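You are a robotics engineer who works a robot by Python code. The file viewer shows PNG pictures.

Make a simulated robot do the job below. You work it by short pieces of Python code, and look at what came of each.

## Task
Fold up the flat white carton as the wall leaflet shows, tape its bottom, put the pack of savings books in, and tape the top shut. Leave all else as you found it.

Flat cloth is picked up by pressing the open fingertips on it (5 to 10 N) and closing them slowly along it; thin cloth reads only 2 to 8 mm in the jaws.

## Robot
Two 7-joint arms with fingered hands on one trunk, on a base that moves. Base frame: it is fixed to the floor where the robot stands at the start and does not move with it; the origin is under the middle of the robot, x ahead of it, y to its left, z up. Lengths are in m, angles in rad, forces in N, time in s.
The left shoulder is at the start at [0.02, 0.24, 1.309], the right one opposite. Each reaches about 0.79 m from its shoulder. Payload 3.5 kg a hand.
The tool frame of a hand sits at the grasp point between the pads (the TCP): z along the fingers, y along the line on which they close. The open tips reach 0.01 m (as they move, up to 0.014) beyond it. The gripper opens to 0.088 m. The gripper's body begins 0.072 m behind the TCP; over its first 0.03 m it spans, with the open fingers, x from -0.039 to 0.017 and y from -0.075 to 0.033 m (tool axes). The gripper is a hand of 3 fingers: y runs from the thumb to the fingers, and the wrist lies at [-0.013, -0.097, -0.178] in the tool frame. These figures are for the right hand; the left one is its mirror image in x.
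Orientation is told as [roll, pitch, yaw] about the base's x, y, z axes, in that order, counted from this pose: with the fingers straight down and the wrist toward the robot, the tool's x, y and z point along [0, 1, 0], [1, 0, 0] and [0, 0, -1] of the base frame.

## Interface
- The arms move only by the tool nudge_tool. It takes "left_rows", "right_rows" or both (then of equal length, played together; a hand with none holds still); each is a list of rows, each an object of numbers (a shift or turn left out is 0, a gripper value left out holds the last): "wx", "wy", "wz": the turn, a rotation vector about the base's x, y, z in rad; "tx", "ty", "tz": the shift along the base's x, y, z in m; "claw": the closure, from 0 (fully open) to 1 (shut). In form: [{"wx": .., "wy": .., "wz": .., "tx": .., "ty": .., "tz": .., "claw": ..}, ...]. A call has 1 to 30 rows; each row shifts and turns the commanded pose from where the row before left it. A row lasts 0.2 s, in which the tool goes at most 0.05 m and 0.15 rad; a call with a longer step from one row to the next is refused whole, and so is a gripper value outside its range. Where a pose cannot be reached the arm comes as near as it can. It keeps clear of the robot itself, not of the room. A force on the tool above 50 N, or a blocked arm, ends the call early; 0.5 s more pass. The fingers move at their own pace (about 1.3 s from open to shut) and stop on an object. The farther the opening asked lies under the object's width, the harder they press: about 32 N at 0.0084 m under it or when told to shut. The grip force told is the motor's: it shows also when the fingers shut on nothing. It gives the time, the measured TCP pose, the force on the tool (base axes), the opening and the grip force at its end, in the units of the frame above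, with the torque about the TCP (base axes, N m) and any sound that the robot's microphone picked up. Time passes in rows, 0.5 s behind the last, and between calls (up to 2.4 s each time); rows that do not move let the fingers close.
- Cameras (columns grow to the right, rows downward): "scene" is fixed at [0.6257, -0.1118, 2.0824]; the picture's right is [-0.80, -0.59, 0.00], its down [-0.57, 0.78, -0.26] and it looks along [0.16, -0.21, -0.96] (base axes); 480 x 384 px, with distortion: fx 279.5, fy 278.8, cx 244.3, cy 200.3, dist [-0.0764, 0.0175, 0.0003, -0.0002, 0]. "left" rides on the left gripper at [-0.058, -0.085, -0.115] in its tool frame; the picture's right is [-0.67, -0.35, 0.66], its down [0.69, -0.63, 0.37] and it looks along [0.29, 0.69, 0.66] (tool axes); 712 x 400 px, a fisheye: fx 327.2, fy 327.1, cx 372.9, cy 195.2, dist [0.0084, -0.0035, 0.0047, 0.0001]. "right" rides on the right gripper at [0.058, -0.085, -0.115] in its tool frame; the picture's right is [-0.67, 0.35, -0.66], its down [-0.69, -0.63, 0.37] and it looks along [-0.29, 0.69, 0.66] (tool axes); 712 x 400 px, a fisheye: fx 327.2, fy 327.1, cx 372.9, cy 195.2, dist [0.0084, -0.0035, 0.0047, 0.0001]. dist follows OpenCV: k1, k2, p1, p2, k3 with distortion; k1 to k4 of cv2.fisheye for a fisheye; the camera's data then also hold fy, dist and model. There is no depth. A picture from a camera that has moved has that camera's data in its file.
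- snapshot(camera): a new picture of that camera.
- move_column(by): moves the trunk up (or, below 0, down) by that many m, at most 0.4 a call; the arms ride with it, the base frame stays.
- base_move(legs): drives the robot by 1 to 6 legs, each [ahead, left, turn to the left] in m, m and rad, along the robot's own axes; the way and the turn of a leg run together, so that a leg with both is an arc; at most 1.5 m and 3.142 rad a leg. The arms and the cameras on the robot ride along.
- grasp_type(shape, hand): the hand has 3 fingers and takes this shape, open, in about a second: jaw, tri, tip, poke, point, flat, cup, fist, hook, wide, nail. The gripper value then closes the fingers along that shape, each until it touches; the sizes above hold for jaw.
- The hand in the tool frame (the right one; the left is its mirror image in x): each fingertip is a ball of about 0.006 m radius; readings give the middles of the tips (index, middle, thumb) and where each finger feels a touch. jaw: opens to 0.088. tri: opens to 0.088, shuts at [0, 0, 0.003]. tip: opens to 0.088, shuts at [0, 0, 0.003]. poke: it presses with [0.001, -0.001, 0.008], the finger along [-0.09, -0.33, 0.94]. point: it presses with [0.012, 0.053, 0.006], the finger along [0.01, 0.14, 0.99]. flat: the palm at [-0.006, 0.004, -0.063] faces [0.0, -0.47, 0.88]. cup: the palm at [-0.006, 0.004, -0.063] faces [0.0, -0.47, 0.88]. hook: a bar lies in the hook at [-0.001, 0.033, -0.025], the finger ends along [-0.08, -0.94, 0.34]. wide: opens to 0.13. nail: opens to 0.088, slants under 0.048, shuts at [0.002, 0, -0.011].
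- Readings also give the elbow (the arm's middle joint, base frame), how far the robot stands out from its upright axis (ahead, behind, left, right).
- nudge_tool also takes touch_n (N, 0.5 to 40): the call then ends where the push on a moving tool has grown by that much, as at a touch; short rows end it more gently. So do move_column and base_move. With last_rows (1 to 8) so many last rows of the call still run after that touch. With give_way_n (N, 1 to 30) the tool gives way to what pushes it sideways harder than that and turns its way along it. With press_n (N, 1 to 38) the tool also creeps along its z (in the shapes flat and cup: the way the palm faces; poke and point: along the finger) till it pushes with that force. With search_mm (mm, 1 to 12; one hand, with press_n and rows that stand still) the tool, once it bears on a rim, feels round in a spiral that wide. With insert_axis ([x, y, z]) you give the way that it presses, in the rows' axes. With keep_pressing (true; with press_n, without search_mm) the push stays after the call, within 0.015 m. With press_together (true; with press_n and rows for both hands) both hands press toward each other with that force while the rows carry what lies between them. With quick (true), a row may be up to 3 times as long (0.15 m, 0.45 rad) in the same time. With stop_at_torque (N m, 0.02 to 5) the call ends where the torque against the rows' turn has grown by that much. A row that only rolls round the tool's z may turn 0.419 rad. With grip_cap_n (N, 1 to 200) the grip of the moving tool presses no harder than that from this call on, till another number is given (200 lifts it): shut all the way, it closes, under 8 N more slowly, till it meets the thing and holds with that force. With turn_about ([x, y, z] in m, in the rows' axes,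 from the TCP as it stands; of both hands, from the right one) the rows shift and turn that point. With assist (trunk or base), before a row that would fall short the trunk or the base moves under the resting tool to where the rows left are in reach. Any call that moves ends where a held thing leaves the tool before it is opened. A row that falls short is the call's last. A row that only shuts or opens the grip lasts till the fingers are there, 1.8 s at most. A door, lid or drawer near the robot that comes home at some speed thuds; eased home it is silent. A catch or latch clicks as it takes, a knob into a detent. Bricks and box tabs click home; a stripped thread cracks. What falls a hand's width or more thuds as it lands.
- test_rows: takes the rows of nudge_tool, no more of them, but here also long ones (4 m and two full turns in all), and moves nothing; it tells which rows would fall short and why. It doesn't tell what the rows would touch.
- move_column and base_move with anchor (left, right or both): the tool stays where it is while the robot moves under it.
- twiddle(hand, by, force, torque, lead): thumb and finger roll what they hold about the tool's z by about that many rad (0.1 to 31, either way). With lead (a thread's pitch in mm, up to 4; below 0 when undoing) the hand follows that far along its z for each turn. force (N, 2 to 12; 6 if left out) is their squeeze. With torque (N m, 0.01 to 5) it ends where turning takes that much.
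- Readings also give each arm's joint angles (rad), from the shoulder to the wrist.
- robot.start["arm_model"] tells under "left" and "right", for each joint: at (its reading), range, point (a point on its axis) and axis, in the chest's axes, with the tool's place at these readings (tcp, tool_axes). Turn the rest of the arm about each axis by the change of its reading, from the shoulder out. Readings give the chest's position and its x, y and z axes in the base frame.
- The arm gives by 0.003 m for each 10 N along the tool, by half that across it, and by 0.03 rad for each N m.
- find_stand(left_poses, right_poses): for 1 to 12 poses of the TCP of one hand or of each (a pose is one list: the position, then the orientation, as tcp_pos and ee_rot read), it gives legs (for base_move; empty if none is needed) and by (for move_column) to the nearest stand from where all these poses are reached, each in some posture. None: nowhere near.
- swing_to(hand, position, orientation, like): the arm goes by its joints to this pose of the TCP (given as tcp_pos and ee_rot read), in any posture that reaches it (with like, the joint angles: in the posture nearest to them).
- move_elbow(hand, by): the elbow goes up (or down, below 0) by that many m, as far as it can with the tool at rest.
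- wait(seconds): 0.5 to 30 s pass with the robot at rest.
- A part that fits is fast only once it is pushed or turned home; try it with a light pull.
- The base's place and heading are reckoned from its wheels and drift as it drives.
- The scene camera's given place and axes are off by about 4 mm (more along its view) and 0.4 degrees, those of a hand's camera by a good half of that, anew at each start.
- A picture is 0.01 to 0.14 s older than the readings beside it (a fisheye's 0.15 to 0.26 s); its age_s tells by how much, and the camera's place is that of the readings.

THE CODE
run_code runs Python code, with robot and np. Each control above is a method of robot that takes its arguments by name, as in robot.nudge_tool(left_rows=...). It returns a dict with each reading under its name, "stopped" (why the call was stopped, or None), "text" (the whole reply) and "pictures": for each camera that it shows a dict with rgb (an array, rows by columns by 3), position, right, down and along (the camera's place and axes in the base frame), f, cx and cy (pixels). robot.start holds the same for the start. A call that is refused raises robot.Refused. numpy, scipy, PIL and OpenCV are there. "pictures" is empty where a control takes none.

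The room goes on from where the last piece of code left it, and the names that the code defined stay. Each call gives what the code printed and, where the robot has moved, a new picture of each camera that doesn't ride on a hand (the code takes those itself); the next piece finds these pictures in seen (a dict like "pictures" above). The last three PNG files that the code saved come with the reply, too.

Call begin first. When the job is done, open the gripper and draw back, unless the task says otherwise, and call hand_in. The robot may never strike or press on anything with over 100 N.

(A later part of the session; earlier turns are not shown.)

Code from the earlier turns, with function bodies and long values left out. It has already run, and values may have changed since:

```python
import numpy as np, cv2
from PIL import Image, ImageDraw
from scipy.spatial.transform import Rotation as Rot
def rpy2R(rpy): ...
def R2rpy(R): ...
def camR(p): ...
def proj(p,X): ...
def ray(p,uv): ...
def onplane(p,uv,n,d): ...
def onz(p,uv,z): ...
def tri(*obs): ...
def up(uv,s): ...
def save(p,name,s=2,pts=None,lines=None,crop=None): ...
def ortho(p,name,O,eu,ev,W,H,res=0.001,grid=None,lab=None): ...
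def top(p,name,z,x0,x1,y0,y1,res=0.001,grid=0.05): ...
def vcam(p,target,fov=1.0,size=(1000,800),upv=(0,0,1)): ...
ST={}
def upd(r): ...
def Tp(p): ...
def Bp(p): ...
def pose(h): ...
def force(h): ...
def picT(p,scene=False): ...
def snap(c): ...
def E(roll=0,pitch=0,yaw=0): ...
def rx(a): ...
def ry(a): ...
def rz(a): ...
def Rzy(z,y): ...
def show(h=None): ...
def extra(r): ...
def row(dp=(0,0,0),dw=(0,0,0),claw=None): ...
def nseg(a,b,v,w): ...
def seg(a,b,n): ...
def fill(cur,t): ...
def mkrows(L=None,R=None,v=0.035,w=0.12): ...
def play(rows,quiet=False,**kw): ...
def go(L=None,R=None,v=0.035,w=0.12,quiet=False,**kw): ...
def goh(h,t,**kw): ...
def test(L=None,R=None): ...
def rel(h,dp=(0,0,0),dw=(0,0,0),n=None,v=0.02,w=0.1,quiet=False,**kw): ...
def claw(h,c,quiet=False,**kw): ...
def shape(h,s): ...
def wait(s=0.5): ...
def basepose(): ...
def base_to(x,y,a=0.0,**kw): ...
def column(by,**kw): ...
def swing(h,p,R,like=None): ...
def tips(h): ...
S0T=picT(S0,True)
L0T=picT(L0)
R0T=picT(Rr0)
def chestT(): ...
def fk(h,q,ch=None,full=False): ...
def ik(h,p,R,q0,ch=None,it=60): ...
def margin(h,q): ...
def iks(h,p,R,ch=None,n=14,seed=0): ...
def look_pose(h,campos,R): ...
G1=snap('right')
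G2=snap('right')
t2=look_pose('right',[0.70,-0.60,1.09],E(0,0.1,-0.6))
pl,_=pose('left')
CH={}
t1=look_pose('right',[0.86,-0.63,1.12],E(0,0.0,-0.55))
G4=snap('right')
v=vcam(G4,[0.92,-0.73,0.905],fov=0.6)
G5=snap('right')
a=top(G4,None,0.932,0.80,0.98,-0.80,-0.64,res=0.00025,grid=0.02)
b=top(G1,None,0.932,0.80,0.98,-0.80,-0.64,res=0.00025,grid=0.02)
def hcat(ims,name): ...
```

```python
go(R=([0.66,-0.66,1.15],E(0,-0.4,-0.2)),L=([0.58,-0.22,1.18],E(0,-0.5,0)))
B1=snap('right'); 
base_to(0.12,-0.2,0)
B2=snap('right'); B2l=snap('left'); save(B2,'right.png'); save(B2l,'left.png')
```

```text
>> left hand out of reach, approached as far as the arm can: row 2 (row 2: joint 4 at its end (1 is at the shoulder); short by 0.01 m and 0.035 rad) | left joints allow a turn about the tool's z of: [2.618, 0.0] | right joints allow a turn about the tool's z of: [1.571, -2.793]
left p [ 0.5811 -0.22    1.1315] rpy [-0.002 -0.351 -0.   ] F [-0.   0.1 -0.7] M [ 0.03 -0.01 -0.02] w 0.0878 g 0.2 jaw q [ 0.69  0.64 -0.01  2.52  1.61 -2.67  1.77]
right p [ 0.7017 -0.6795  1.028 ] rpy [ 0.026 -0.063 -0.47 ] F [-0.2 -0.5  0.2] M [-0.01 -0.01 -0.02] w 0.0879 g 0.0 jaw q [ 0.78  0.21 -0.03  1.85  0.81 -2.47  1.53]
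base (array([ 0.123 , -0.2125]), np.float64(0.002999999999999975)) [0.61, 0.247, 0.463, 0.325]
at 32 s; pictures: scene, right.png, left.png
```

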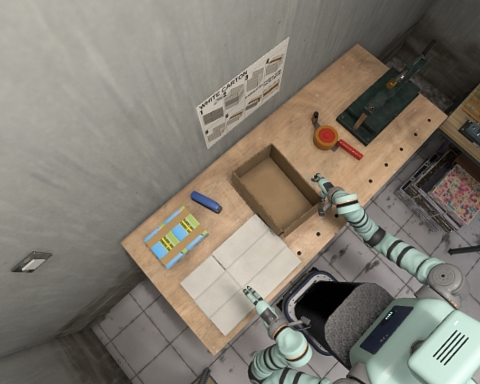

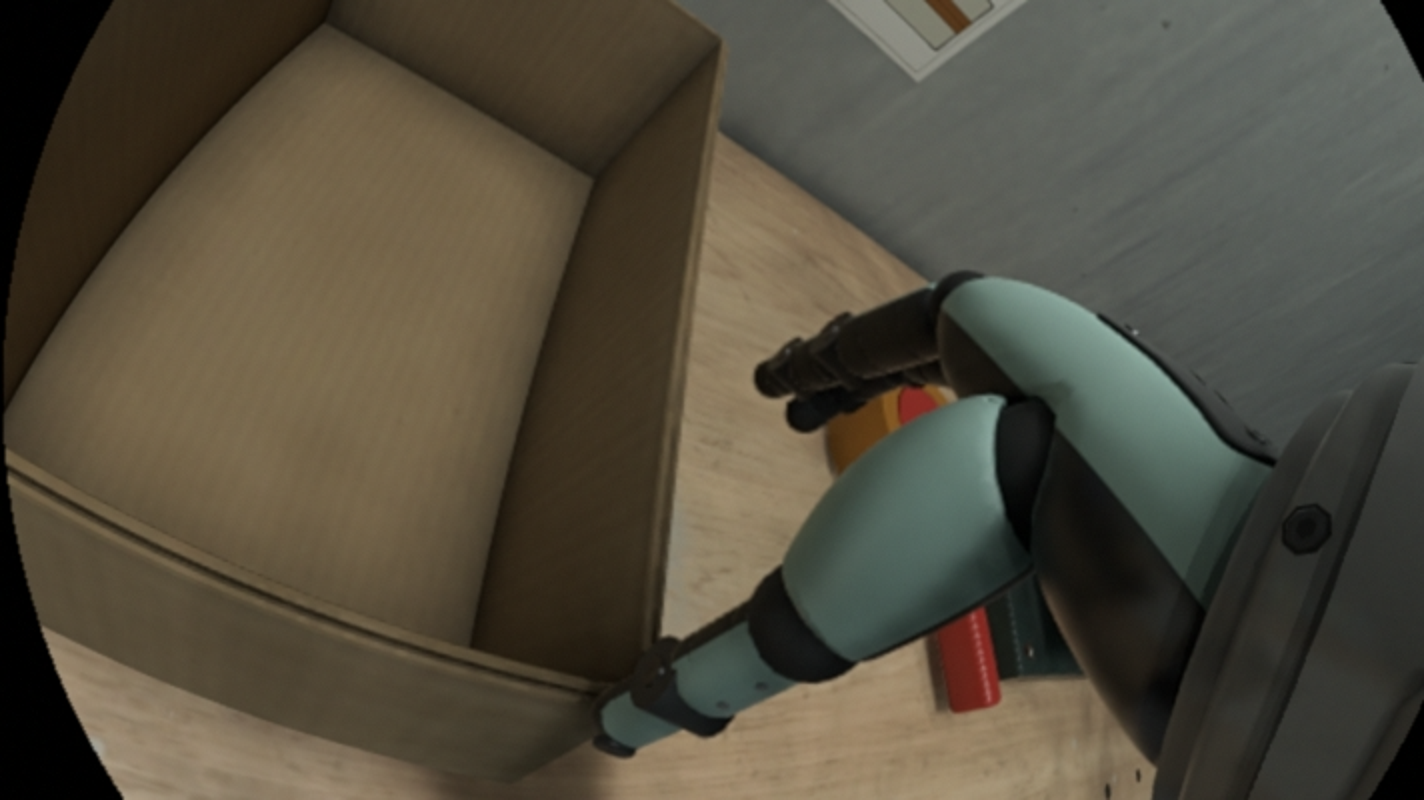

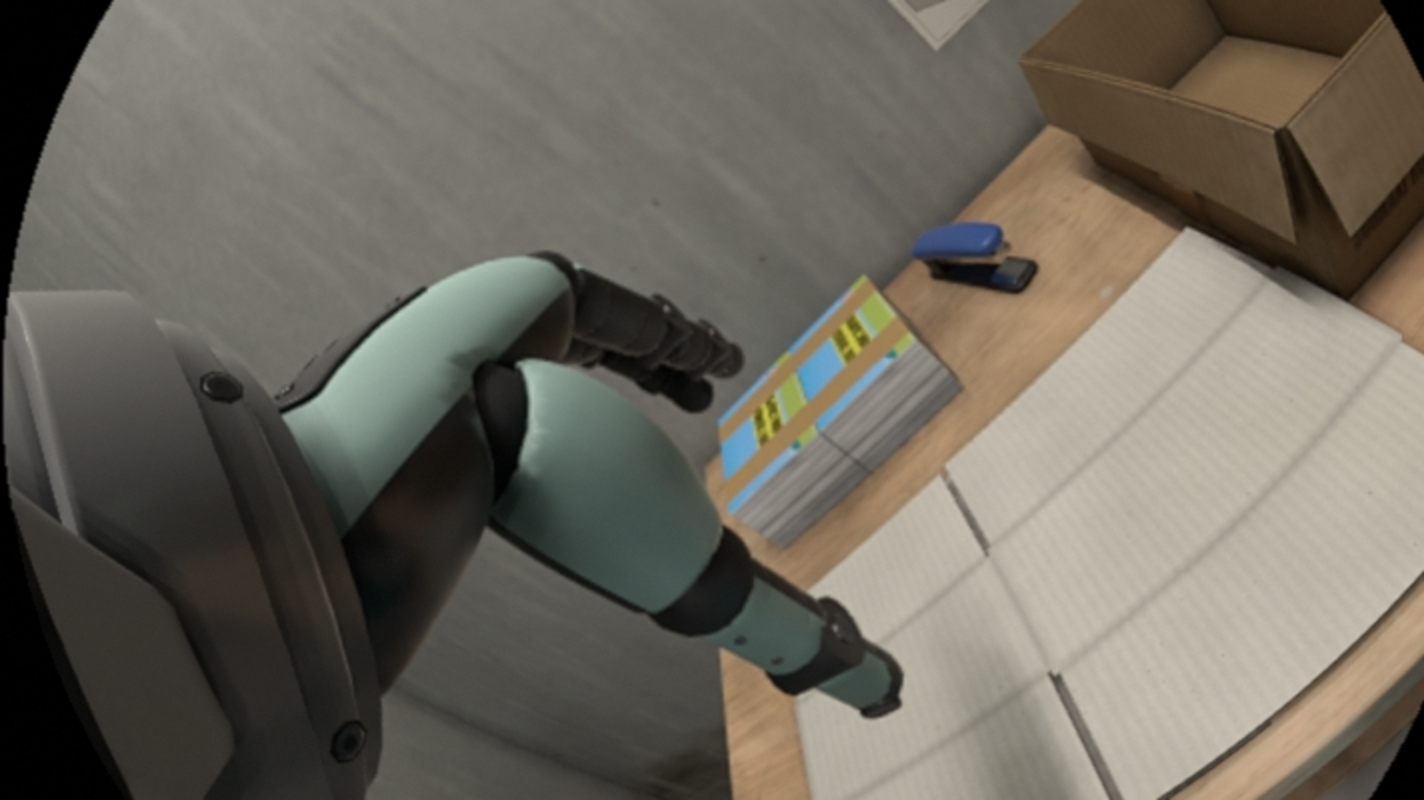

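```python
class Halt(Exception): pass
def play(rows,quiet=False,ok=False,**kw):
    n=len(next(iter(rows.values()))); r=None
    for i in range(0,n,30):
        r=upd(robot.nudge_tool(**{h+'_rows':x[i:i+30] for h,x in rows.items()},**kw))
        short='out of reach' in r['text'] or 'fall short' in r['text']
        if not quiet or r['stopped'] or short: extra(r)
        if r['stopped'] or short:
            if not ok and not('touch_n' in kw and not short):
                show(); raise Halt(str(r['stopped']))
            break
    return r
def extra(r):
    known=('t:','left_tcp','left_ee','left_force:','left_moment','left_width','left_grip','left_shape','left_fingertips','left_joint','left_elbow','right_tcp','right_ee','right_force:','right_moment','right_width','right_grip','right_shape','right_fingertips','right_joint','right_elbow','trunk travel','robot x','stands out','chest ','at ','left joints allow','right joints allow')
    L=[l for l in r['text'].split('\n') if l.strip() and not l.startswith(known)]
    if L: print('   >>',' | '.join(L))
print('box far right rim',tri((B2,up((722,42),2)),(S0T,up((815,432),3))))
print('box far left rim',tri((B2l,up((1022,60),2)),(S0T,up((699,515),3))))
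print('box near left rim',tri((B2l,up((1283,130),2)),(S0T,up((848,697),3))))
print('box near left foot',onz(B2l,up((1348,298),2),0.875))
print('pack top far right',tri((B2l,up((864,275),2)),(R0T,up((833,98),2))))
print('pack bot near right',tri((B2l,up((964,388),2)),(R0T,up((727,159),2))))
print('pack bot near left',tri((B2l,up((783,548),2)),(L0T,up((735,63),2))))
print('carton slit near',tri((B2l,up((1054,674),2)),(R0T,up((487,188),2)),(L0T,up((1064,34),2))))
print('carton slit far',tri((B2l,up((987,554),2)),(R0T,up((588,150),2))))
print('carton far right',tri((B2l,up((1186,228),2)),(S0T,up((766,641),3))))
pr,Rr=pose('right')
go(R=(pr+[0,0,0.08],E(0,-0.4,-0.2)))
a=top(S0T,None,0.95,0.5,1.15,-0.6,0.35,res=0.0015,grid=0.1); b=top(picT(seen['scene'],True),None,0.95,0.5,1.15,-0.6,0.35,res=0.0015,grid=0.1); hcat([a,b],'v1.png')
```

```text
box far right rim (array([ 0.9521, -0.4565,  1.0077]), array([0.0032, 0.0032]))
box far left rim (array([ 0.9698, -0.252 ,  1.0106]), array([0.0042, 0.0042]))
box near left rim (array([ 0.653 , -0.2205,  1.0146]), array([0.0037, 0.0037]))
box near left foot [ 0.662  -0.2376  0.875 ]
pack top far right (array([ 0.9651, -0.0138,  0.9725]), array([0.0041, 0.0041]))
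pack bot near right (array([ 0.842 , -0.0113,  0.9012]), array([0.0029, 0.0029]))
pack bot near left (array([0.8858, 0.21  , 0.8736]), array([0.0009, 0.0009]))
carton slit near (array([0.6057, 0.0434, 0.8915]), array([0.0044, 0.0045, 0.0001]))
carton slit far (array([0.705 , 0.0428, 0.8936]), array([0.0035, 0.0035]))
carton far right (array([ 0.7955, -0.2155,  0.8974]), array([0.0026, 0.0026]))
right p [ 0.6742 -0.4401  1.1094] rpy [-0.002 -0.395 -0.2  ] F [-0.  -0.5  0.7] M [ 0.02 -0.03  0.03] w 0.0879 g 0.1 jaw q [ 0.78  0.43 -0.12  2.07  0.82 -2.19  1.3 ]
at 33 s; pictures: scene, v1.png
```

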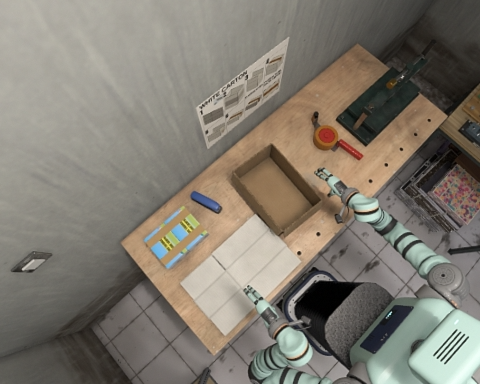

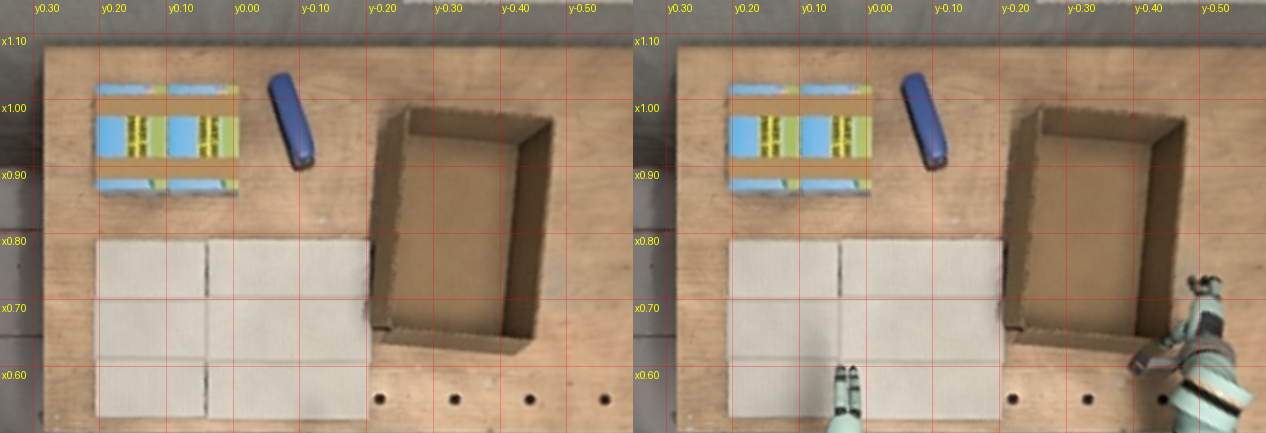

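```python
base_to(-0.08,0.0,0)
column(-0.08); print(ST['chest axes'],ST['stands out']); show()
CH[-0.18]=chestT()[0]-np.r_[basepose()[0],0],chestT()[1]
t=look_pose('right',[0.30,-0.08,0.95],E(0,-0.75,0.25)); print(t[0])
tl=([0.42,0.22,1.0],E(0,-0.8,-0.3))
test(R=t,L=tl)
```

```text
base (array([-0.0744,  0.0024]), np.float64(0.002999999999999975)) [0.61, 0.264, 0.464, 0.395]
   >> the left hand was carried 0.019 m aside
chest [-0.0538 -0.0009  1.12  ] [-0.199, 0.256]
[[0.969, -0.1747, -0.1749], [0.1773, 0.9842, -0.0009], [0.1723, -0.0301, 0.9846]] [0.61, 0.264, 0.465, 0.31]
left p [0.3695 0.231  1.0122] rpy [ 0.    -0.271  0.003] F [ 0.2 -0.3 -0.3] M [0.01 0.01 0.02] w 0.0878 g 0.1 jaw q [ 0.69  0.65 -0.    2.52  1.63 -2.68  1.78]
right p [ 0.4759 -0.2265  1.0307] rpy [-0.003 -0.401 -0.196] F [-0.7  0.7 -0.6] M [-0.02  0.02  0.  ] w 0.0879 g 0.0 jaw q [ 0.87 -0.1   0.24  2.19  0.4  -2.18  0.71]
[ 0.4506 -0.1014  0.9238]
TEST 2 left hand would fall short: row 1 (row 1: joint 4 at its end (1 is at the shoulder); short by 0.021 m and 0.262 rad; another posture of the arm reaches the last pose; with assist the robot looks for a place from which the rows are in reach)
left fingertips at the last pose, as now bent (base frame): [[0.484, 0.119, 1.033], [0.491, 0.131, 1.033], [0.424, 0.156, 0.963]]
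right fingertips at the last pose, as now bent (base frame): [[0.463, -0.174, 0.954], [0.465, -0.188, 0.954], [0.39, -0.184, 0.887]]
at 37 s; pictures: scene
```

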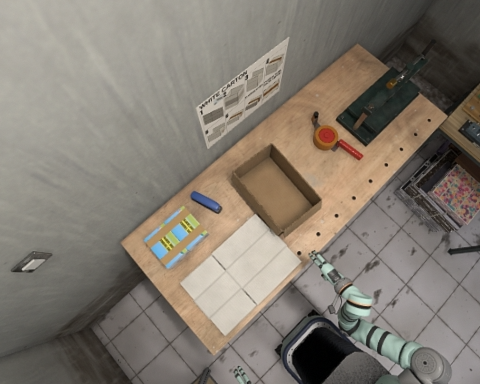

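```python
column(0.15); print(ST['chest axes']); 
CH[-0.03]=chestT()[0]-np.r_[basepose()[0],0],chestT()[1]
t=look_pose('right',[0.30,-0.08,0.95],E(0,-0.75,0.25)); print(t[0])
tl=([0.44,0.16,1.0],E(0,-0.8,-0.3))
test(R=t,L=tl)
go(R=t,L=tl)
C1=snap('right'); C1l=snap('left'); save(C1,'right.png'); save(C1l,'left.png')
```

```text
chest [-0.0981 -0.0018  1.2753] [-0.349, 0.106]
[[0.9836, -0.1772, -0.0331], [0.1773, 0.9842, -0.0005], [0.0326, -0.0054, 0.9995]]
[ 0.4506 -0.1014  0.9238]
TEST 3 every row is in reach
left fingertips at the last pose, as now bent (base frame): [[0.49, 0.057, 1.034], [0.498, 0.069, 1.034], [0.431, 0.094, 0.964]]
right fingertips at the last pose, as now bent (base frame): [[0.462, -0.173, 0.956], [0.464, -0.187, 0.956], [0.389, -0.184, 0.89]]
left p [0.4389 0.1584 0.9998] rpy [-0.006 -0.792 -0.298] F [1.3 0.  0.3] M [-0.02  0.01 -0.01] w 0.0878 g 0.1 jaw q [ 0.33  0.77 -0.68  1.95 -0.29 -0.66  1.44]
right p [ 0.4482 -0.1022  0.925 ] rpy [-0.005 -0.745  0.25 ] F [-0.9  0.7 -0.4] M [-0.04 -0.03  0.  ] w 0.0879 g 0.0 jaw q [ 0.21  0.31 -0.53  1.68 -0.43 -0.52  1.07]
at 42 s; pictures: scene, right.png, left.png
```

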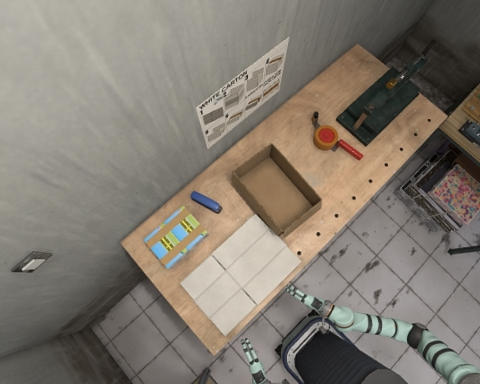

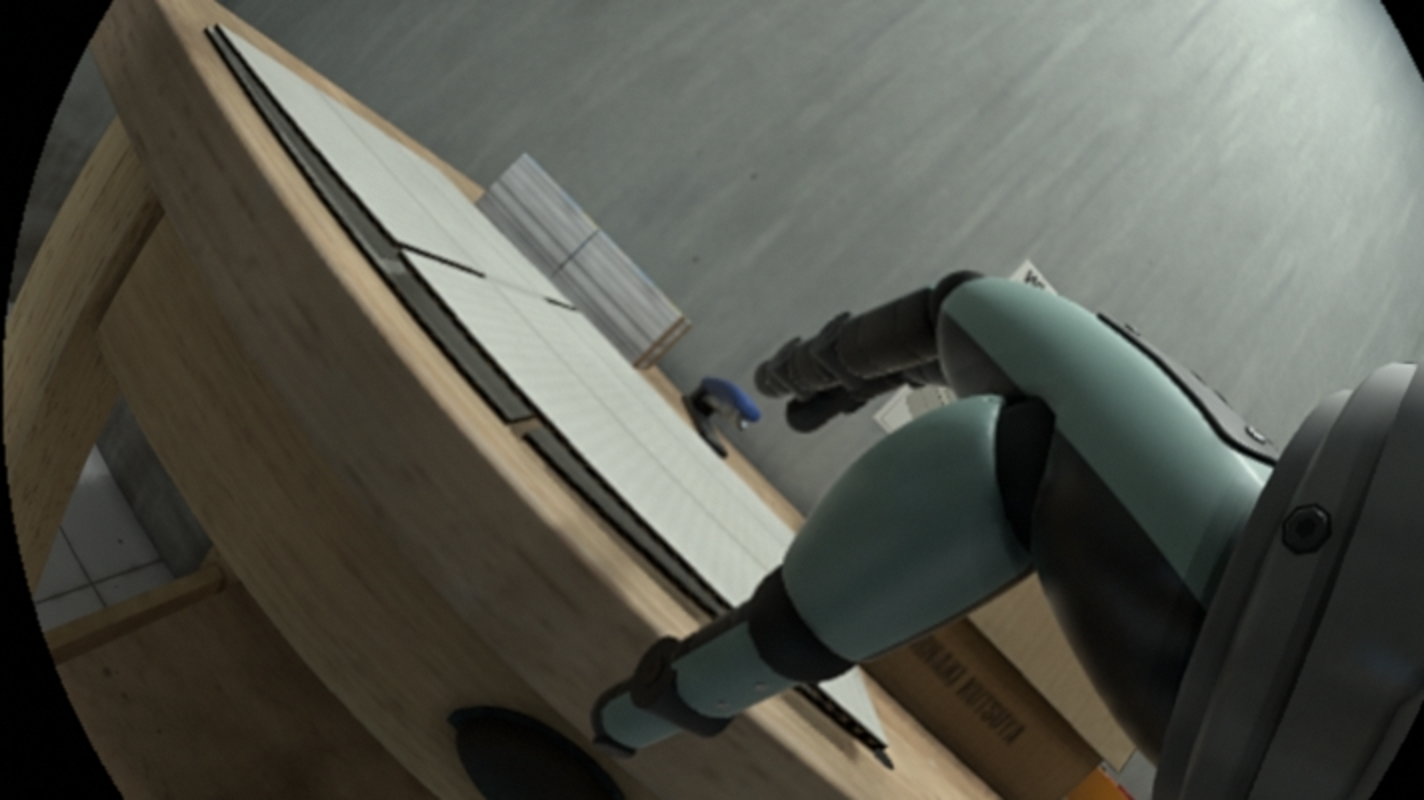

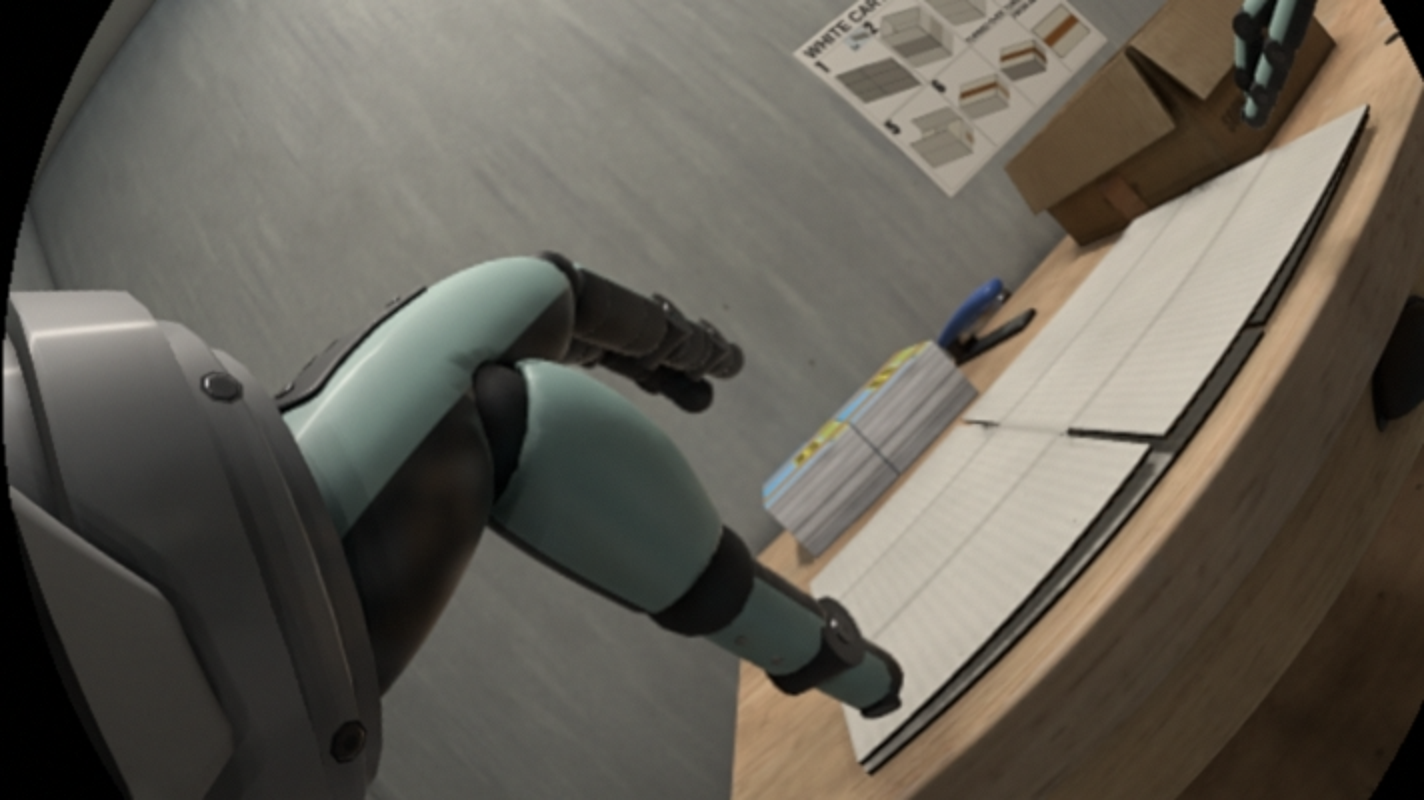

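```python
print('top long flap left corner',tri((C1,up((401,252),2)),(C1l,up((1166,434),2))))
print('top short flap right corner',tri((C1,up((399,243),2)),(C1l,up((1149,445),2))))
print('bot long right corner',tri((C1,up((507,421),2)),(C1l,up((1262,333),2))))
print('top left corner',tri((C1,up((217,26),2)),(C1l,up((862,764),2))))
print('bot left corner',tri((C1,up((207,30),2)),(C1l,up((869,772),2))))
print('top right corner',tri((C1,up((886,745),2)),(C1l,up((1367,104),2))))
print('pack top near left',tri((C1,up((526,153),2)),(C1l,up((765,505),2))))
print('pack top near right',tri((C1,up((683,317),2)),(C1l,up((935,342),2))))
print('pack bot near right',tri((C1,up((636,365),2)),(C1l,up((978,393),2))))
a=ortho(C1,None,[0.517,0.25,0.92],[0,-1,0],[0,0,-1],0.5,0.08,res=0.00035,grid=0.02)
b=ortho(C1l,None,[0.517,0.25,0.92],[0,-1,0],[0,0,-1],0.5,0.08,res=0.00035,grid=0.02)
def vcat(ims,name):
    W=max(i.width for i in ims); H=sum(i.height for i in ims); o=Image.new('RGB',(W,H)); y=0
    for i in ims: o.paste(i,(0,y)); y+=i.height
    o.save(name)
vcat([a,b],'v1.png')
```

```text
top long flap left corner (array([0.516 , 0.0355, 0.8931]), array([0.0018, 0.0018]))
top short flap right corner (array([0.5221, 0.042 , 0.8931]), array([0.0018, 0.0018]))
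bot long right corner (array([ 0.5175, -0.038 ,  0.8812]), array([0.0017, 0.0017]))
top left corner (array([0.5225, 0.2167, 0.8865]), array([0.0017, 0.0017]))
bot left corner (array([0.5193, 0.2167, 0.8826]), array([0.0022, 0.0022]))
top right corner (array([ 0.5192, -0.2263,  0.8909]), array([0.0012, 0.0012]))
pack top near left (array([0.8737, 0.2   , 0.9502]), array([0.0027, 0.0027]))
pack top near right (array([ 0.8744, -0.0172,  0.9464]), array([0.0001, 0.0001]))
pack bot near right (array([ 0.8841, -0.0168,  0.8836]), array([0.0024, 0.0024]))
at 42 s; pictures: v1.png
```

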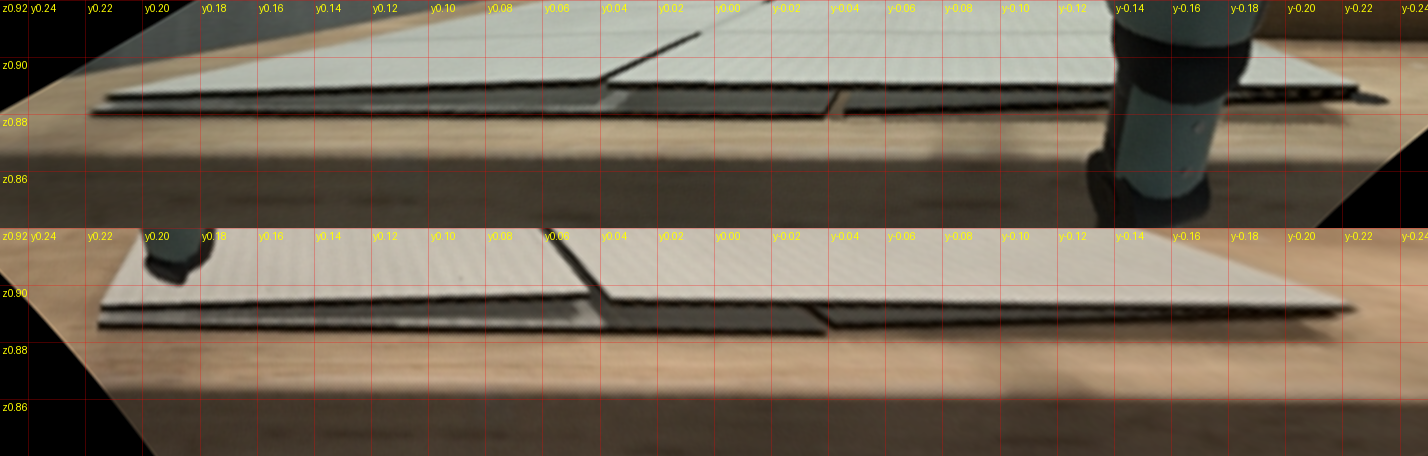

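```python
tl=([0.50,0.10,1.12],E(0,-0.9,0.0))
t=look_pose('right',[0.36,-0.16,1.14],E(0,-0.7,1.25)); print(t[0])
test(L=tl,R=[([0.42,-0.15,1.05],None),t])
```

```text
[ 0.4589 -0.0463  1.1068]
TEST 5 every row is in reach
left fingertips at the last pose, as now bent (base frame): [[0.541, -0.001, 1.158], [0.545, 0.013, 1.158], [0.482, 0.015, 1.081]]
right fingertips at the last pose, as now bent (base frame): [[0.459, -0.091, 1.136], [0.472, -0.097, 1.136], [0.427, -0.16, 1.073]]
at 42 s; pictures: scene
```

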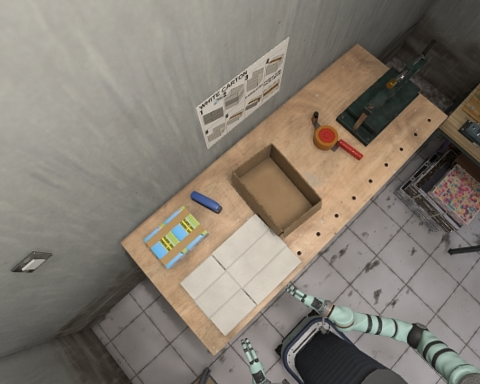

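```python
t=look_pose('right',[0.44,-0.16,1.14],E(0,-0.7,1.1)); print(t[0])
go(L=tl,R=[([0.45,-0.13,1.05],None),t])
def handview(cam,h,res=0.0005):
    P=snap(cam); p,R=pose(h)
    im=ortho(P,None,p+R@[0,0.12,-0.22],R[:,2],-R[:,1],0.26,0.26,res)
    d=ImageDraw.Draw(im,'RGBA')
    for k in np.arange(-0.2,0.041,0.02):
        u=(k+0.22)/res; d.line([u,0,u,im.height],fill=(255,0,0,120 if abs(k)<1e-6 else 50)); d.text((u,2),'%d'%round(k*100),fill=(255,255,0))
    for k in np.arange(-0.12,0.121,0.02):
        v=(0.12-k)/res; d.line([0,v,im.width,v],fill=(255,0,0,120 if abs(k)<1e-6 else 50)); d.text((2,v),'%d'%round(k*100),fill=(255,255,0))
    return im,P
ims=[]
im,P=handview('right','left'); ims.append(im); save(P,'right.png')
claw('left',0.6,quiet=True); ims.append(handview('right','left')[0]); print(ST['left_width'],ST['left_fingertips'])
claw('left',1,quiet=True); ims.append(handview('right','left')[0]); print(ST['left_width'],ST['left_fingertips'])
claw('left',0,quiet=True)
hcat(ims,'v1.png'); ims=[]
for s in ['point','flat','hook']:
    shape('left',s); ims.append(handview('right','left')[0]); print(s,ST['left_fingertips'])
hcat(ims,'v2.png')
```

```text
[ 0.5548 -0.0623  1.1068]
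left p [0.5012 0.1034 1.1224] rpy [ 0.    -0.906  0.002] F [-0.4 -0.7  0.5] M [0.02 0.03 0.02] w 0.0878 g 0.1 jaw q [ 0.59  0.4  -0.61  1.91 -0.18 -1.23  1.36]
right p [ 0.5555 -0.062   1.1054] rpy [-0.001 -0.7    1.104] F [ 0.1  0.1 -0.3] M [-0.03  0.06 -0.05] w 0.0879 g 0.1 jaw q [ 1.55  0.77 -1.86  1.11  0.52  0.67  0.88]
0.0354 [[-0.005, 0.0235, 0.0032], [0.0085, 0.023, 0.0033], [-0.0006, -0.0246, 0.0018]]
0.0004 [[-0.0068, 0.002, 0.0028], [0.0093, 0.0014, 0.0032], [0.0003, -0.0043, 0.0027]]
point [[-0.0113, 0.0561, -0.0006], [0.0075, -0.0072, -0.0422], [-0.0167, 0.0291, -0.0233]]
flat [[-0.0102, 0.0796, -0.019], [0.0088, 0.081, -0.0092], [-0.0339, 0.0471, -0.0389]]
hook [[-0.0062, 0.0273, -0.0132], [0.008, 0.0316, -0.0074], [-0.0411, 0.0422, -0.0355]]
at 59 s; pictures: scene, right.png, v1.png, v2.png
```

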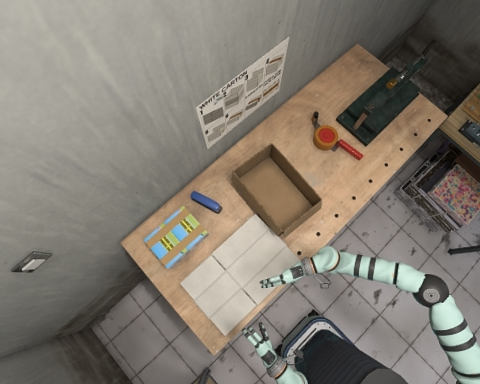

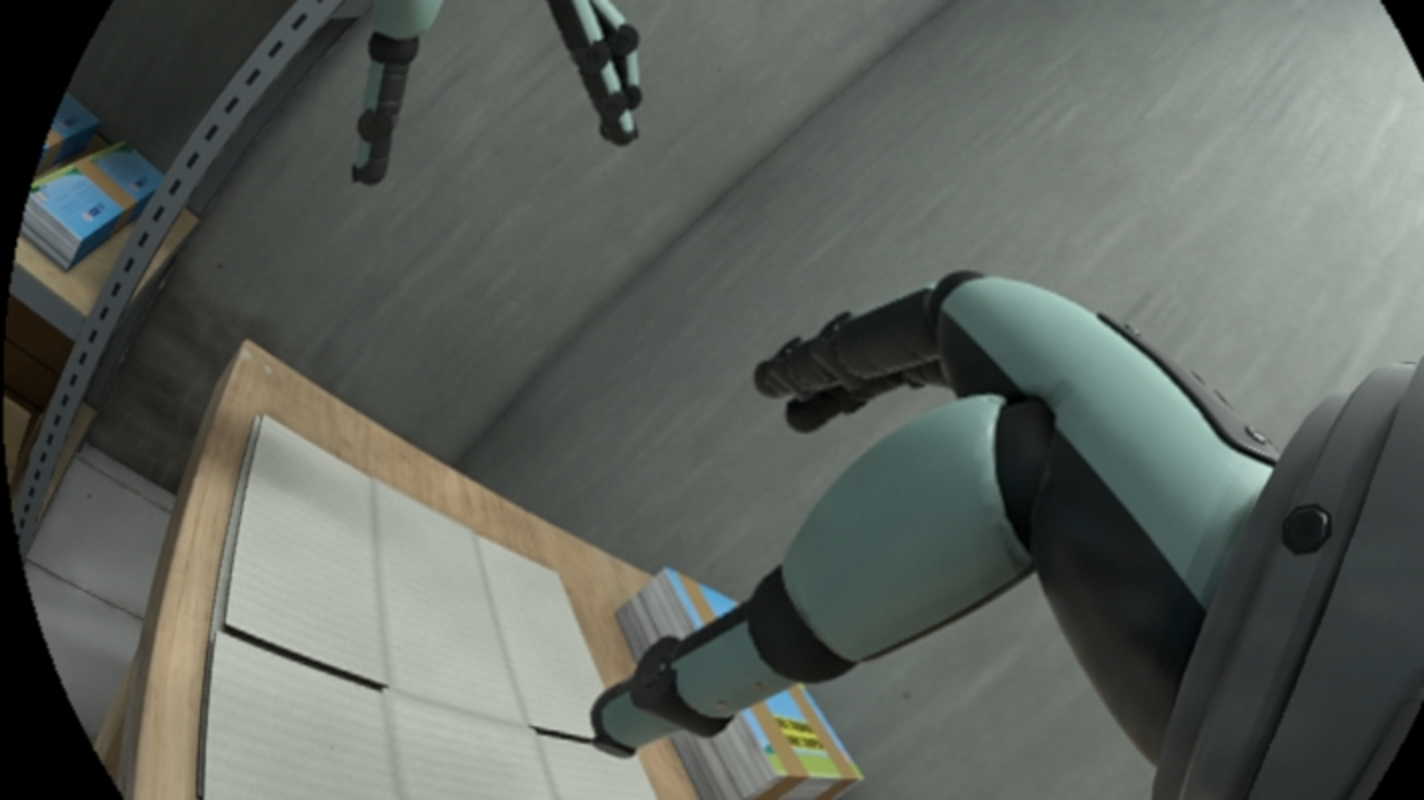

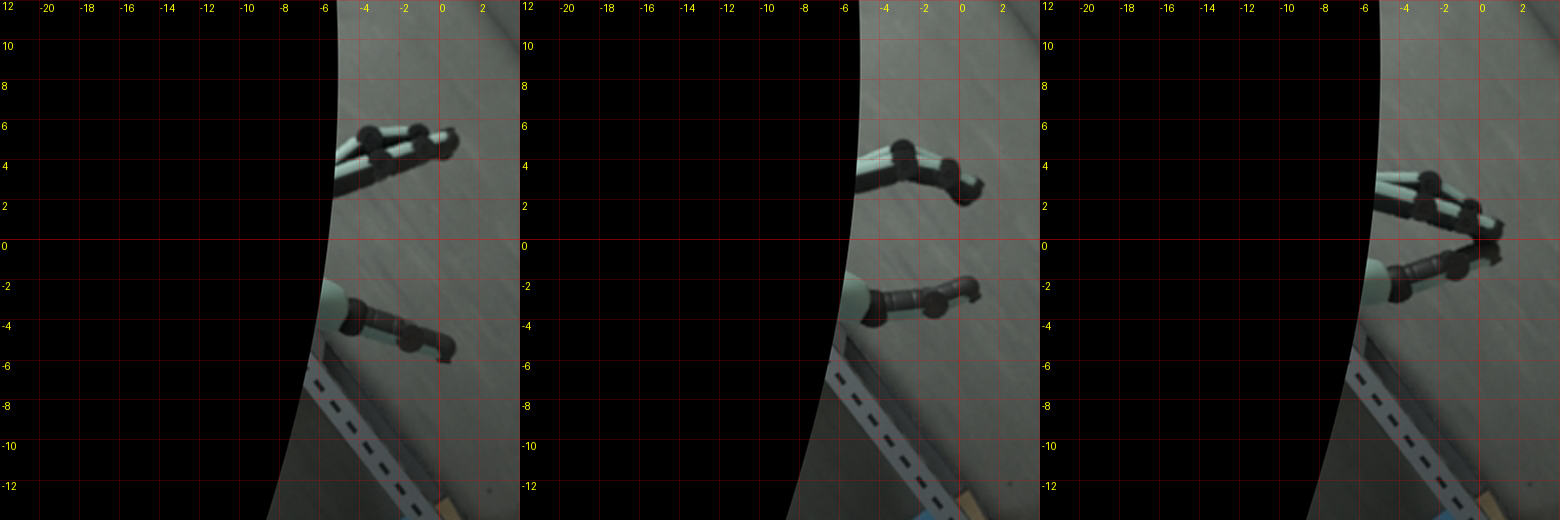

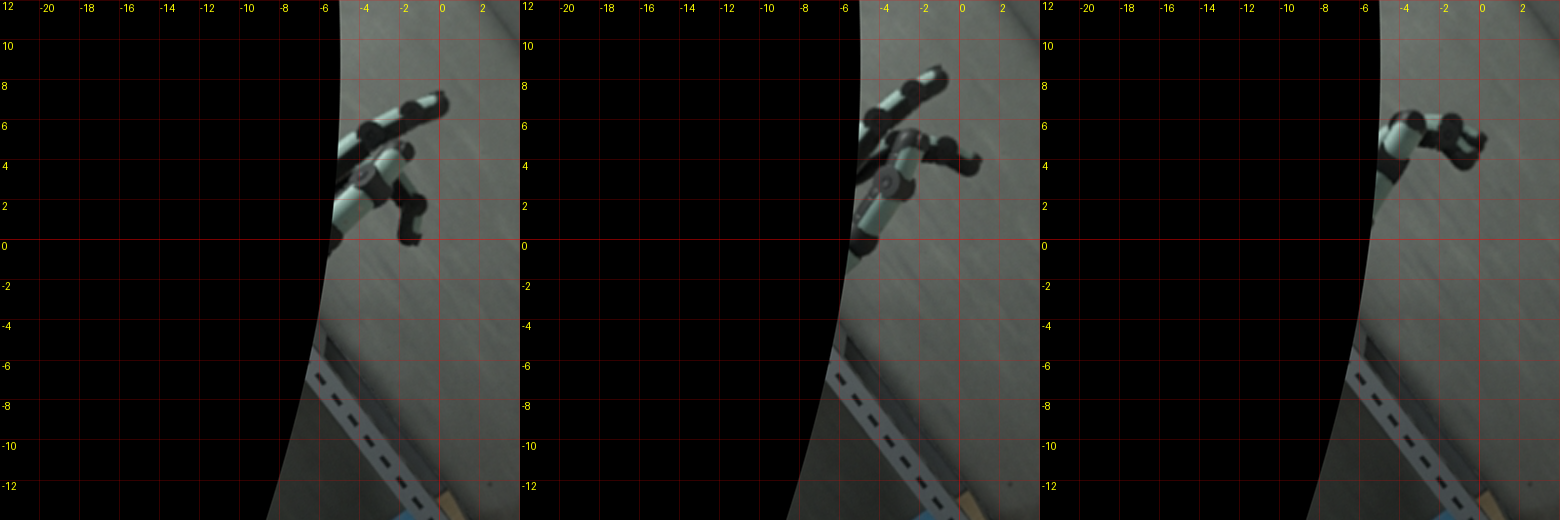

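```python
def aim(h,campos,target,Rnom=None,pix=None):
    # tool orientation nearest Rnom such that pixel pix looks at target
    P=C1 if h=='right' else C1l
    Rt=CAMR[h]
    pix=pix or ((230,190) if h=='right' else (520,190))
    dc=camR(P)@ray(P,pix); dt=Rt.T@dc
    d=np.array(target,float)-np.array(campos,float); d/=np.linalg.norm(d)
    Rn=pose(h)[1] if Rnom is None else Rnom
    a=Rn@dt; ax=np.cross(a,d); s=np.linalg.norm(ax)
    R=Rot.from_rotvec(ax/max(s,1e-9)*np.arctan2(s,a@d)).as_matrix()@Rn
    return look_pose(h,campos,R)
CAMR={}
for h in ['left','right']:
    P=snap(h); p,R=pose(h); CAMR[h]=camR(P)@R; print(h,CAMR[h],R.T@(P['position']-p))
pl,Rl=pose('left')
t=aim('right',[0.44,-0.18,1.14],pl+Rl@[0,-0.02,-0.08]); print(t[0],R2rpy(t[1]))
test(R=t)
go(R=t)
ims=[]
im,P=handview('right','left'); ims.append(im); save(P,'right.png')
for s in ['flat','point']:
    shape('left',s); ims.append(handview('right','left')[0])
hcat(ims,'v1.png'); ims=[]
for s in ['wide','jaw']:
    shape('left',s); ims.append(handview('right','left')[0]); print(s,ST['left_fingertips'])
claw('left',1,quiet=True); ims.append(handview('right','left')[0]); claw('left',0,quiet=True)
hcat(ims,'v2.png')
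```

```text
left [[-0.6686 -0.3491  0.6565]
 [ 0.6861 -0.6303  0.3635]
 [ 0.2869  0.6934  0.6609]] [-0.059  -0.0864 -0.1143]
right [[-0.6715  0.3467 -0.6549]
 [-0.6846 -0.6286  0.3692]
 [-0.2836  0.6963  0.6594]] [ 0.0571 -0.085  -0.1132]
[ 0.4966 -0.0376  1.1582] [ 0.1996 -1.0917  1.4165]
TEST 2 every row is in reach
right fingertips at the last pose, as now bent (base frame): [[0.486, -0.102, 1.203], [0.5, -0.103, 1.202], [0.475, -0.146, 1.114]]
right p [ 0.4986 -0.0357  1.1587] rpy [ 0.204 -1.094  1.415] F [-0.2 -0.1  0.1] M [0. 0. 0.] w 0.0879 g 0.1 jaw q [ 1.44  0.6  -1.76  0.74  0.2   1.58  0.73]
wide [[-0.0057, 0.0697, -0.0125], [0.0096, 0.0634, -0.0072], [-0.0024, -0.0681, -0.0092]]
jaw [[-0.0044, 0.0516, 0.0022], [0.0087, 0.0516, 0.0036], [-0.0006, -0.0509, 0.0008]]
at 74 s; pictures: scene, right.png, v1.png, v2.png
```

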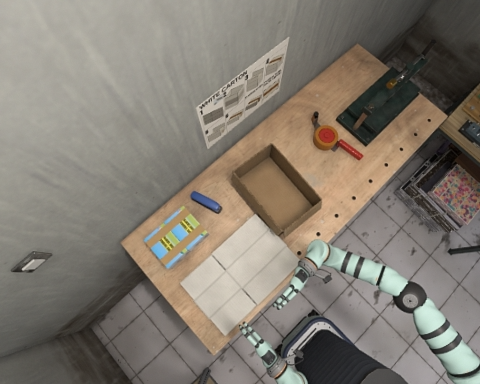

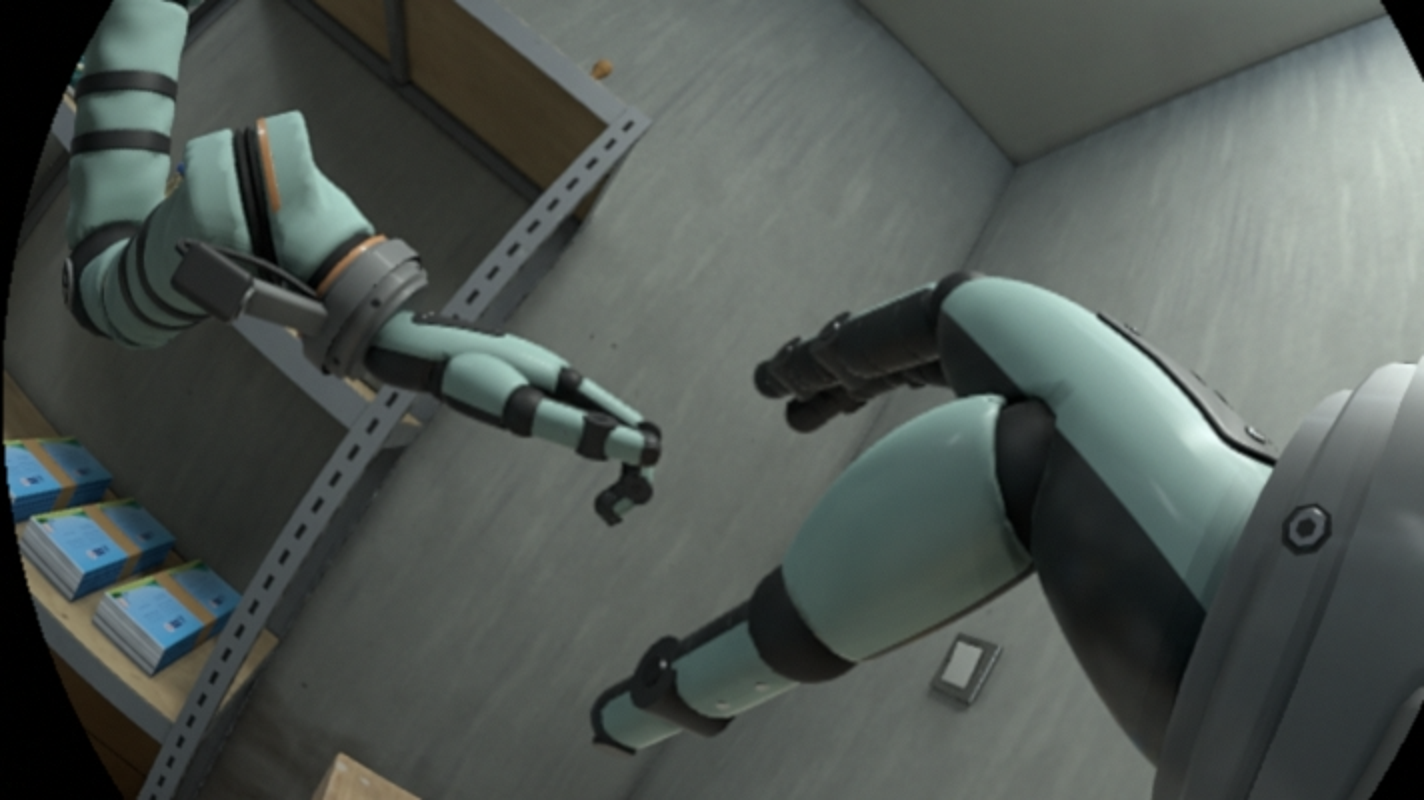

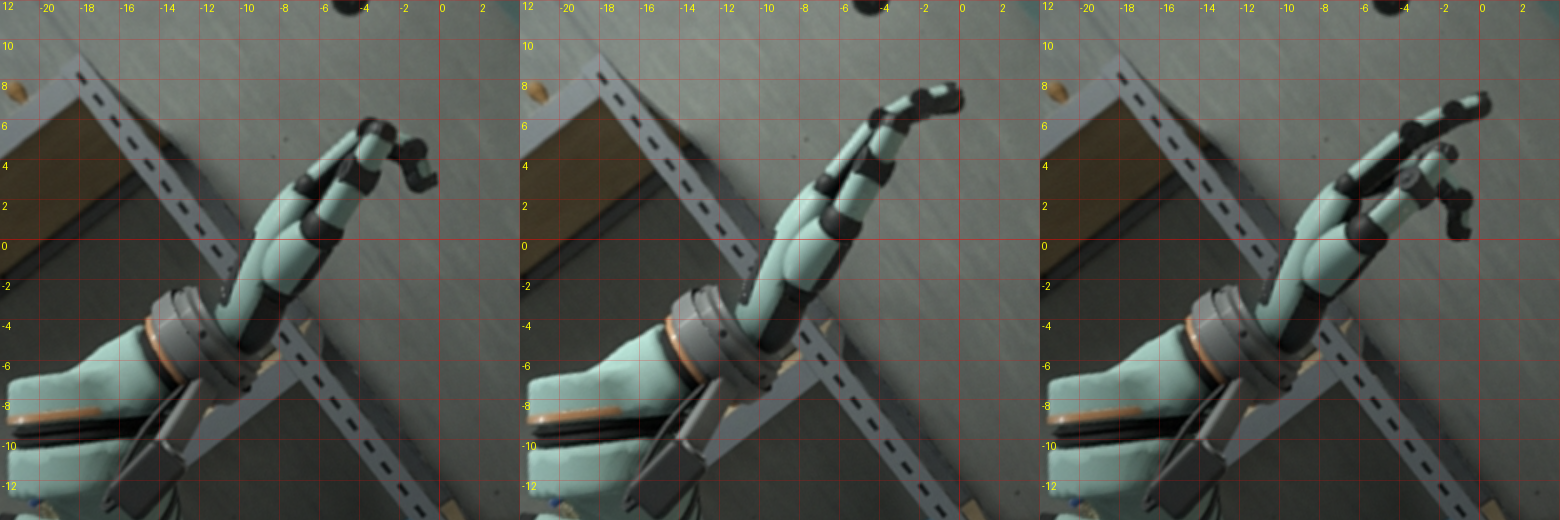

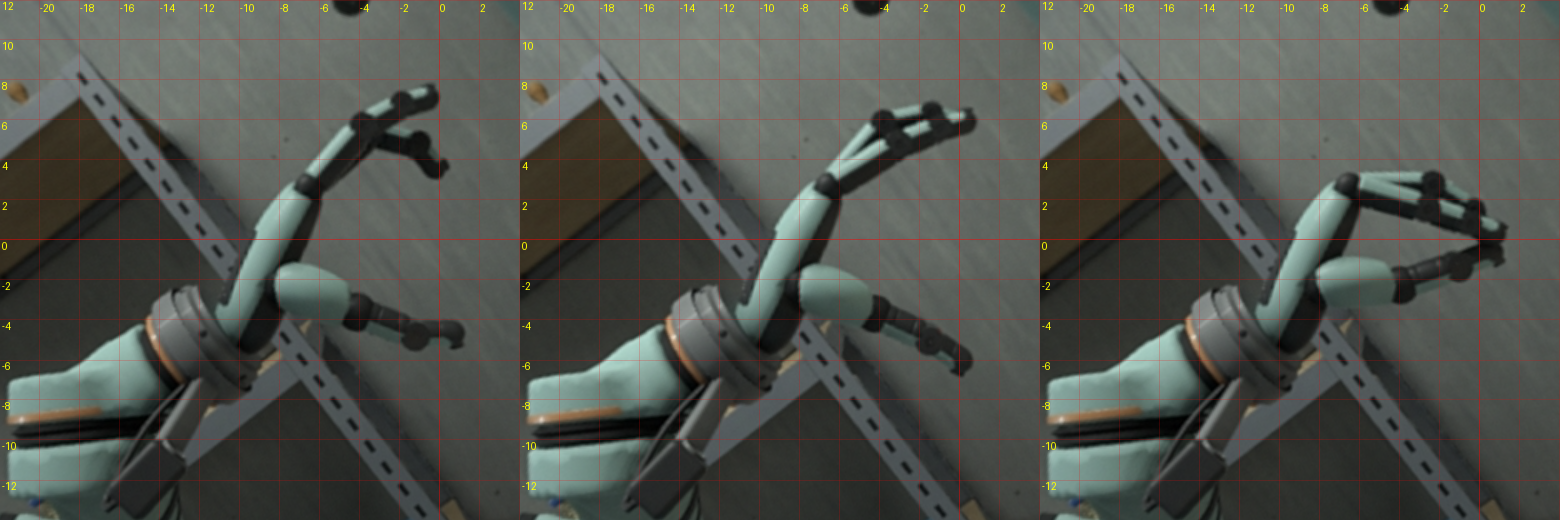

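```python
SPH=np.array([[-0.013,-0.097,-0.178,0.058],[-0.013,-0.072,-0.145,0.035],[-0.013,-0.052,-0.118,0.036],[0.058,-0.085,-0.115,0.015],[0.066,-0.10,-0.135,0.024],[0.035,-0.068,-0.115,0.015],[-0.005,-0.03,-0.09,0.022],[-0.003,0,-0.078,0.02],[0,0.022,-0.068,0.016],[0,-0.024,-0.062,0.014]])
SPN=['wrist','link','flange','cam','cambody','bracket','palm1','palm2','knuckle','thumbbase']
def spheres(h,p,R):
    c=SPH[:,:3].copy()
    if h=='left': c[:,0]*=-1
    return p+c@R.T, SPH[:,3]
def boxdist(X,lo,hi):
    d=np.maximum(np.array(lo)-X,X-np.array(hi)); return np.linalg.norm(np.maximum(d,0),axis=-1)+np.minimum(d.max(-1),0)
ZT=0.877
OBST={'table':([0.495,-1.3,0.79],[1.11,0.3,ZT]),'brown':([0.62,-0.49,0.87],[0.99,-0.205,1.01]),'pack':([0.872,-0.015,0.87],[1.03,0.21,0.948]),'stapler':([0.89,-0.13,0.87],[1.05,-0.05,0.93]),'green':([0.66,-1.3,0.87],[0.87,-0.81,1.11]),'wall':([1.107,-2,0],[1.5,2,2])}
def clear(h,p,R,extra_obs=None,pr=True):
    c,r=spheres(h,np.array(p,float),R); out=[]
    O=dict(OBST); O.update(extra_obs or {})
    for k,(lo,hi) in O.items():
        d=boxdist(c,lo,hi)-r; i=d.argmin(); out.append((round(float(d[i]),3),k,SPN[i]))
    out.sort()
    if pr: print('clear',h,out[:3])
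    return out[0]
def at(pt,R,off): return (np.array(pt,float)-R@np.array(off,float),R)
go(R=[([0.50,-0.2,1.12],E(0,-0.9,0.3))],L=([0.52,0.2,1.1],E(0,-0.6,0)))
base_to(0.06,0.0,0)
Rw=E(0,-1.3,0.0); TH=np.array(ST['right_fingertips'][2]); print(TH)
tw=at([0.505,-0.27,ZT+0.03],Rw,TH); clear('right',*tw)
tw2=at([0.505,-0.01,ZT+0.008],Rw,TH); tw3=at([0.56,-0.01,ZT+0.008],Rw,TH); clear('right',*tw3)
test(R=[tw,tw2,tw3])
Rs=E(0,-0.5,-0.2); ts=([0.812,0.03,ZT+0.012],Rs); clear('left',*ts); test(L=ts)
```

```text
left p [0.5203 0.1995 1.1002] rpy [ 0.003 -0.604 -0.007] F [ 0.2 -0.4 -0.7] M [0.02 0.01 0.01] w 0.0812 g 0.1 jaw q [ 0.62  0.64 -0.45  1.87  0.4  -1.27  1.18]
right p [ 0.4978 -0.2006  1.119 ] rpy [ 0.01  -0.903  0.291] F [-0.3 -0.2 -0.8] M [0. 0. 0.] w 0.0879 g 0.1 jaw q [ 1.13  1.24 -1.43  1.97  2.33  0.9  -1.27]
base (array([ 0.0571, -0.0025]), np.float64(0.002999999999999975)) [0.651, 0.263, 0.464, 0.551]
[-0.0004 -0.0496  0.001 ]
clear right [(0.07, 'table', 'thumbbase'), (0.146, 'brown', 'knuckle'), (0.443, 'stapler', 'knuckle')]
clear right [(0.027, 'table', 'flange'), (0.207, 'brown', 'knuckle'), (0.344, 'pack', 'knuckle')]
TEST 6 every row is in reach
right fingertips at the last pose, as now bent (base frame): [[0.576, -0.11, 0.98], [0.575, -0.124, 0.981], [0.549, -0.11, 0.885]]
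clear left [(0.041, 'table', 'thumbbase'), (0.058, 'pack', 'knuckle'), (0.11, 'stapler', 'knuckle')]
TEST 3 left hand would fall short: row 3 (row 3: the arm is stretched; short by 0.06 m and 0.035 rad; the last pose is in reach with the trunk moved by -0.15 m; with assist the robot looks for a place from which the rows are in reach)
left fingertips at the last pose, as now bent (base frame): [[0.842, -0.136, 0.909], [0.849, -0.123, 0.91], [0.763, -0.099, 0.863]]
at 81 s; pictures: scene
```

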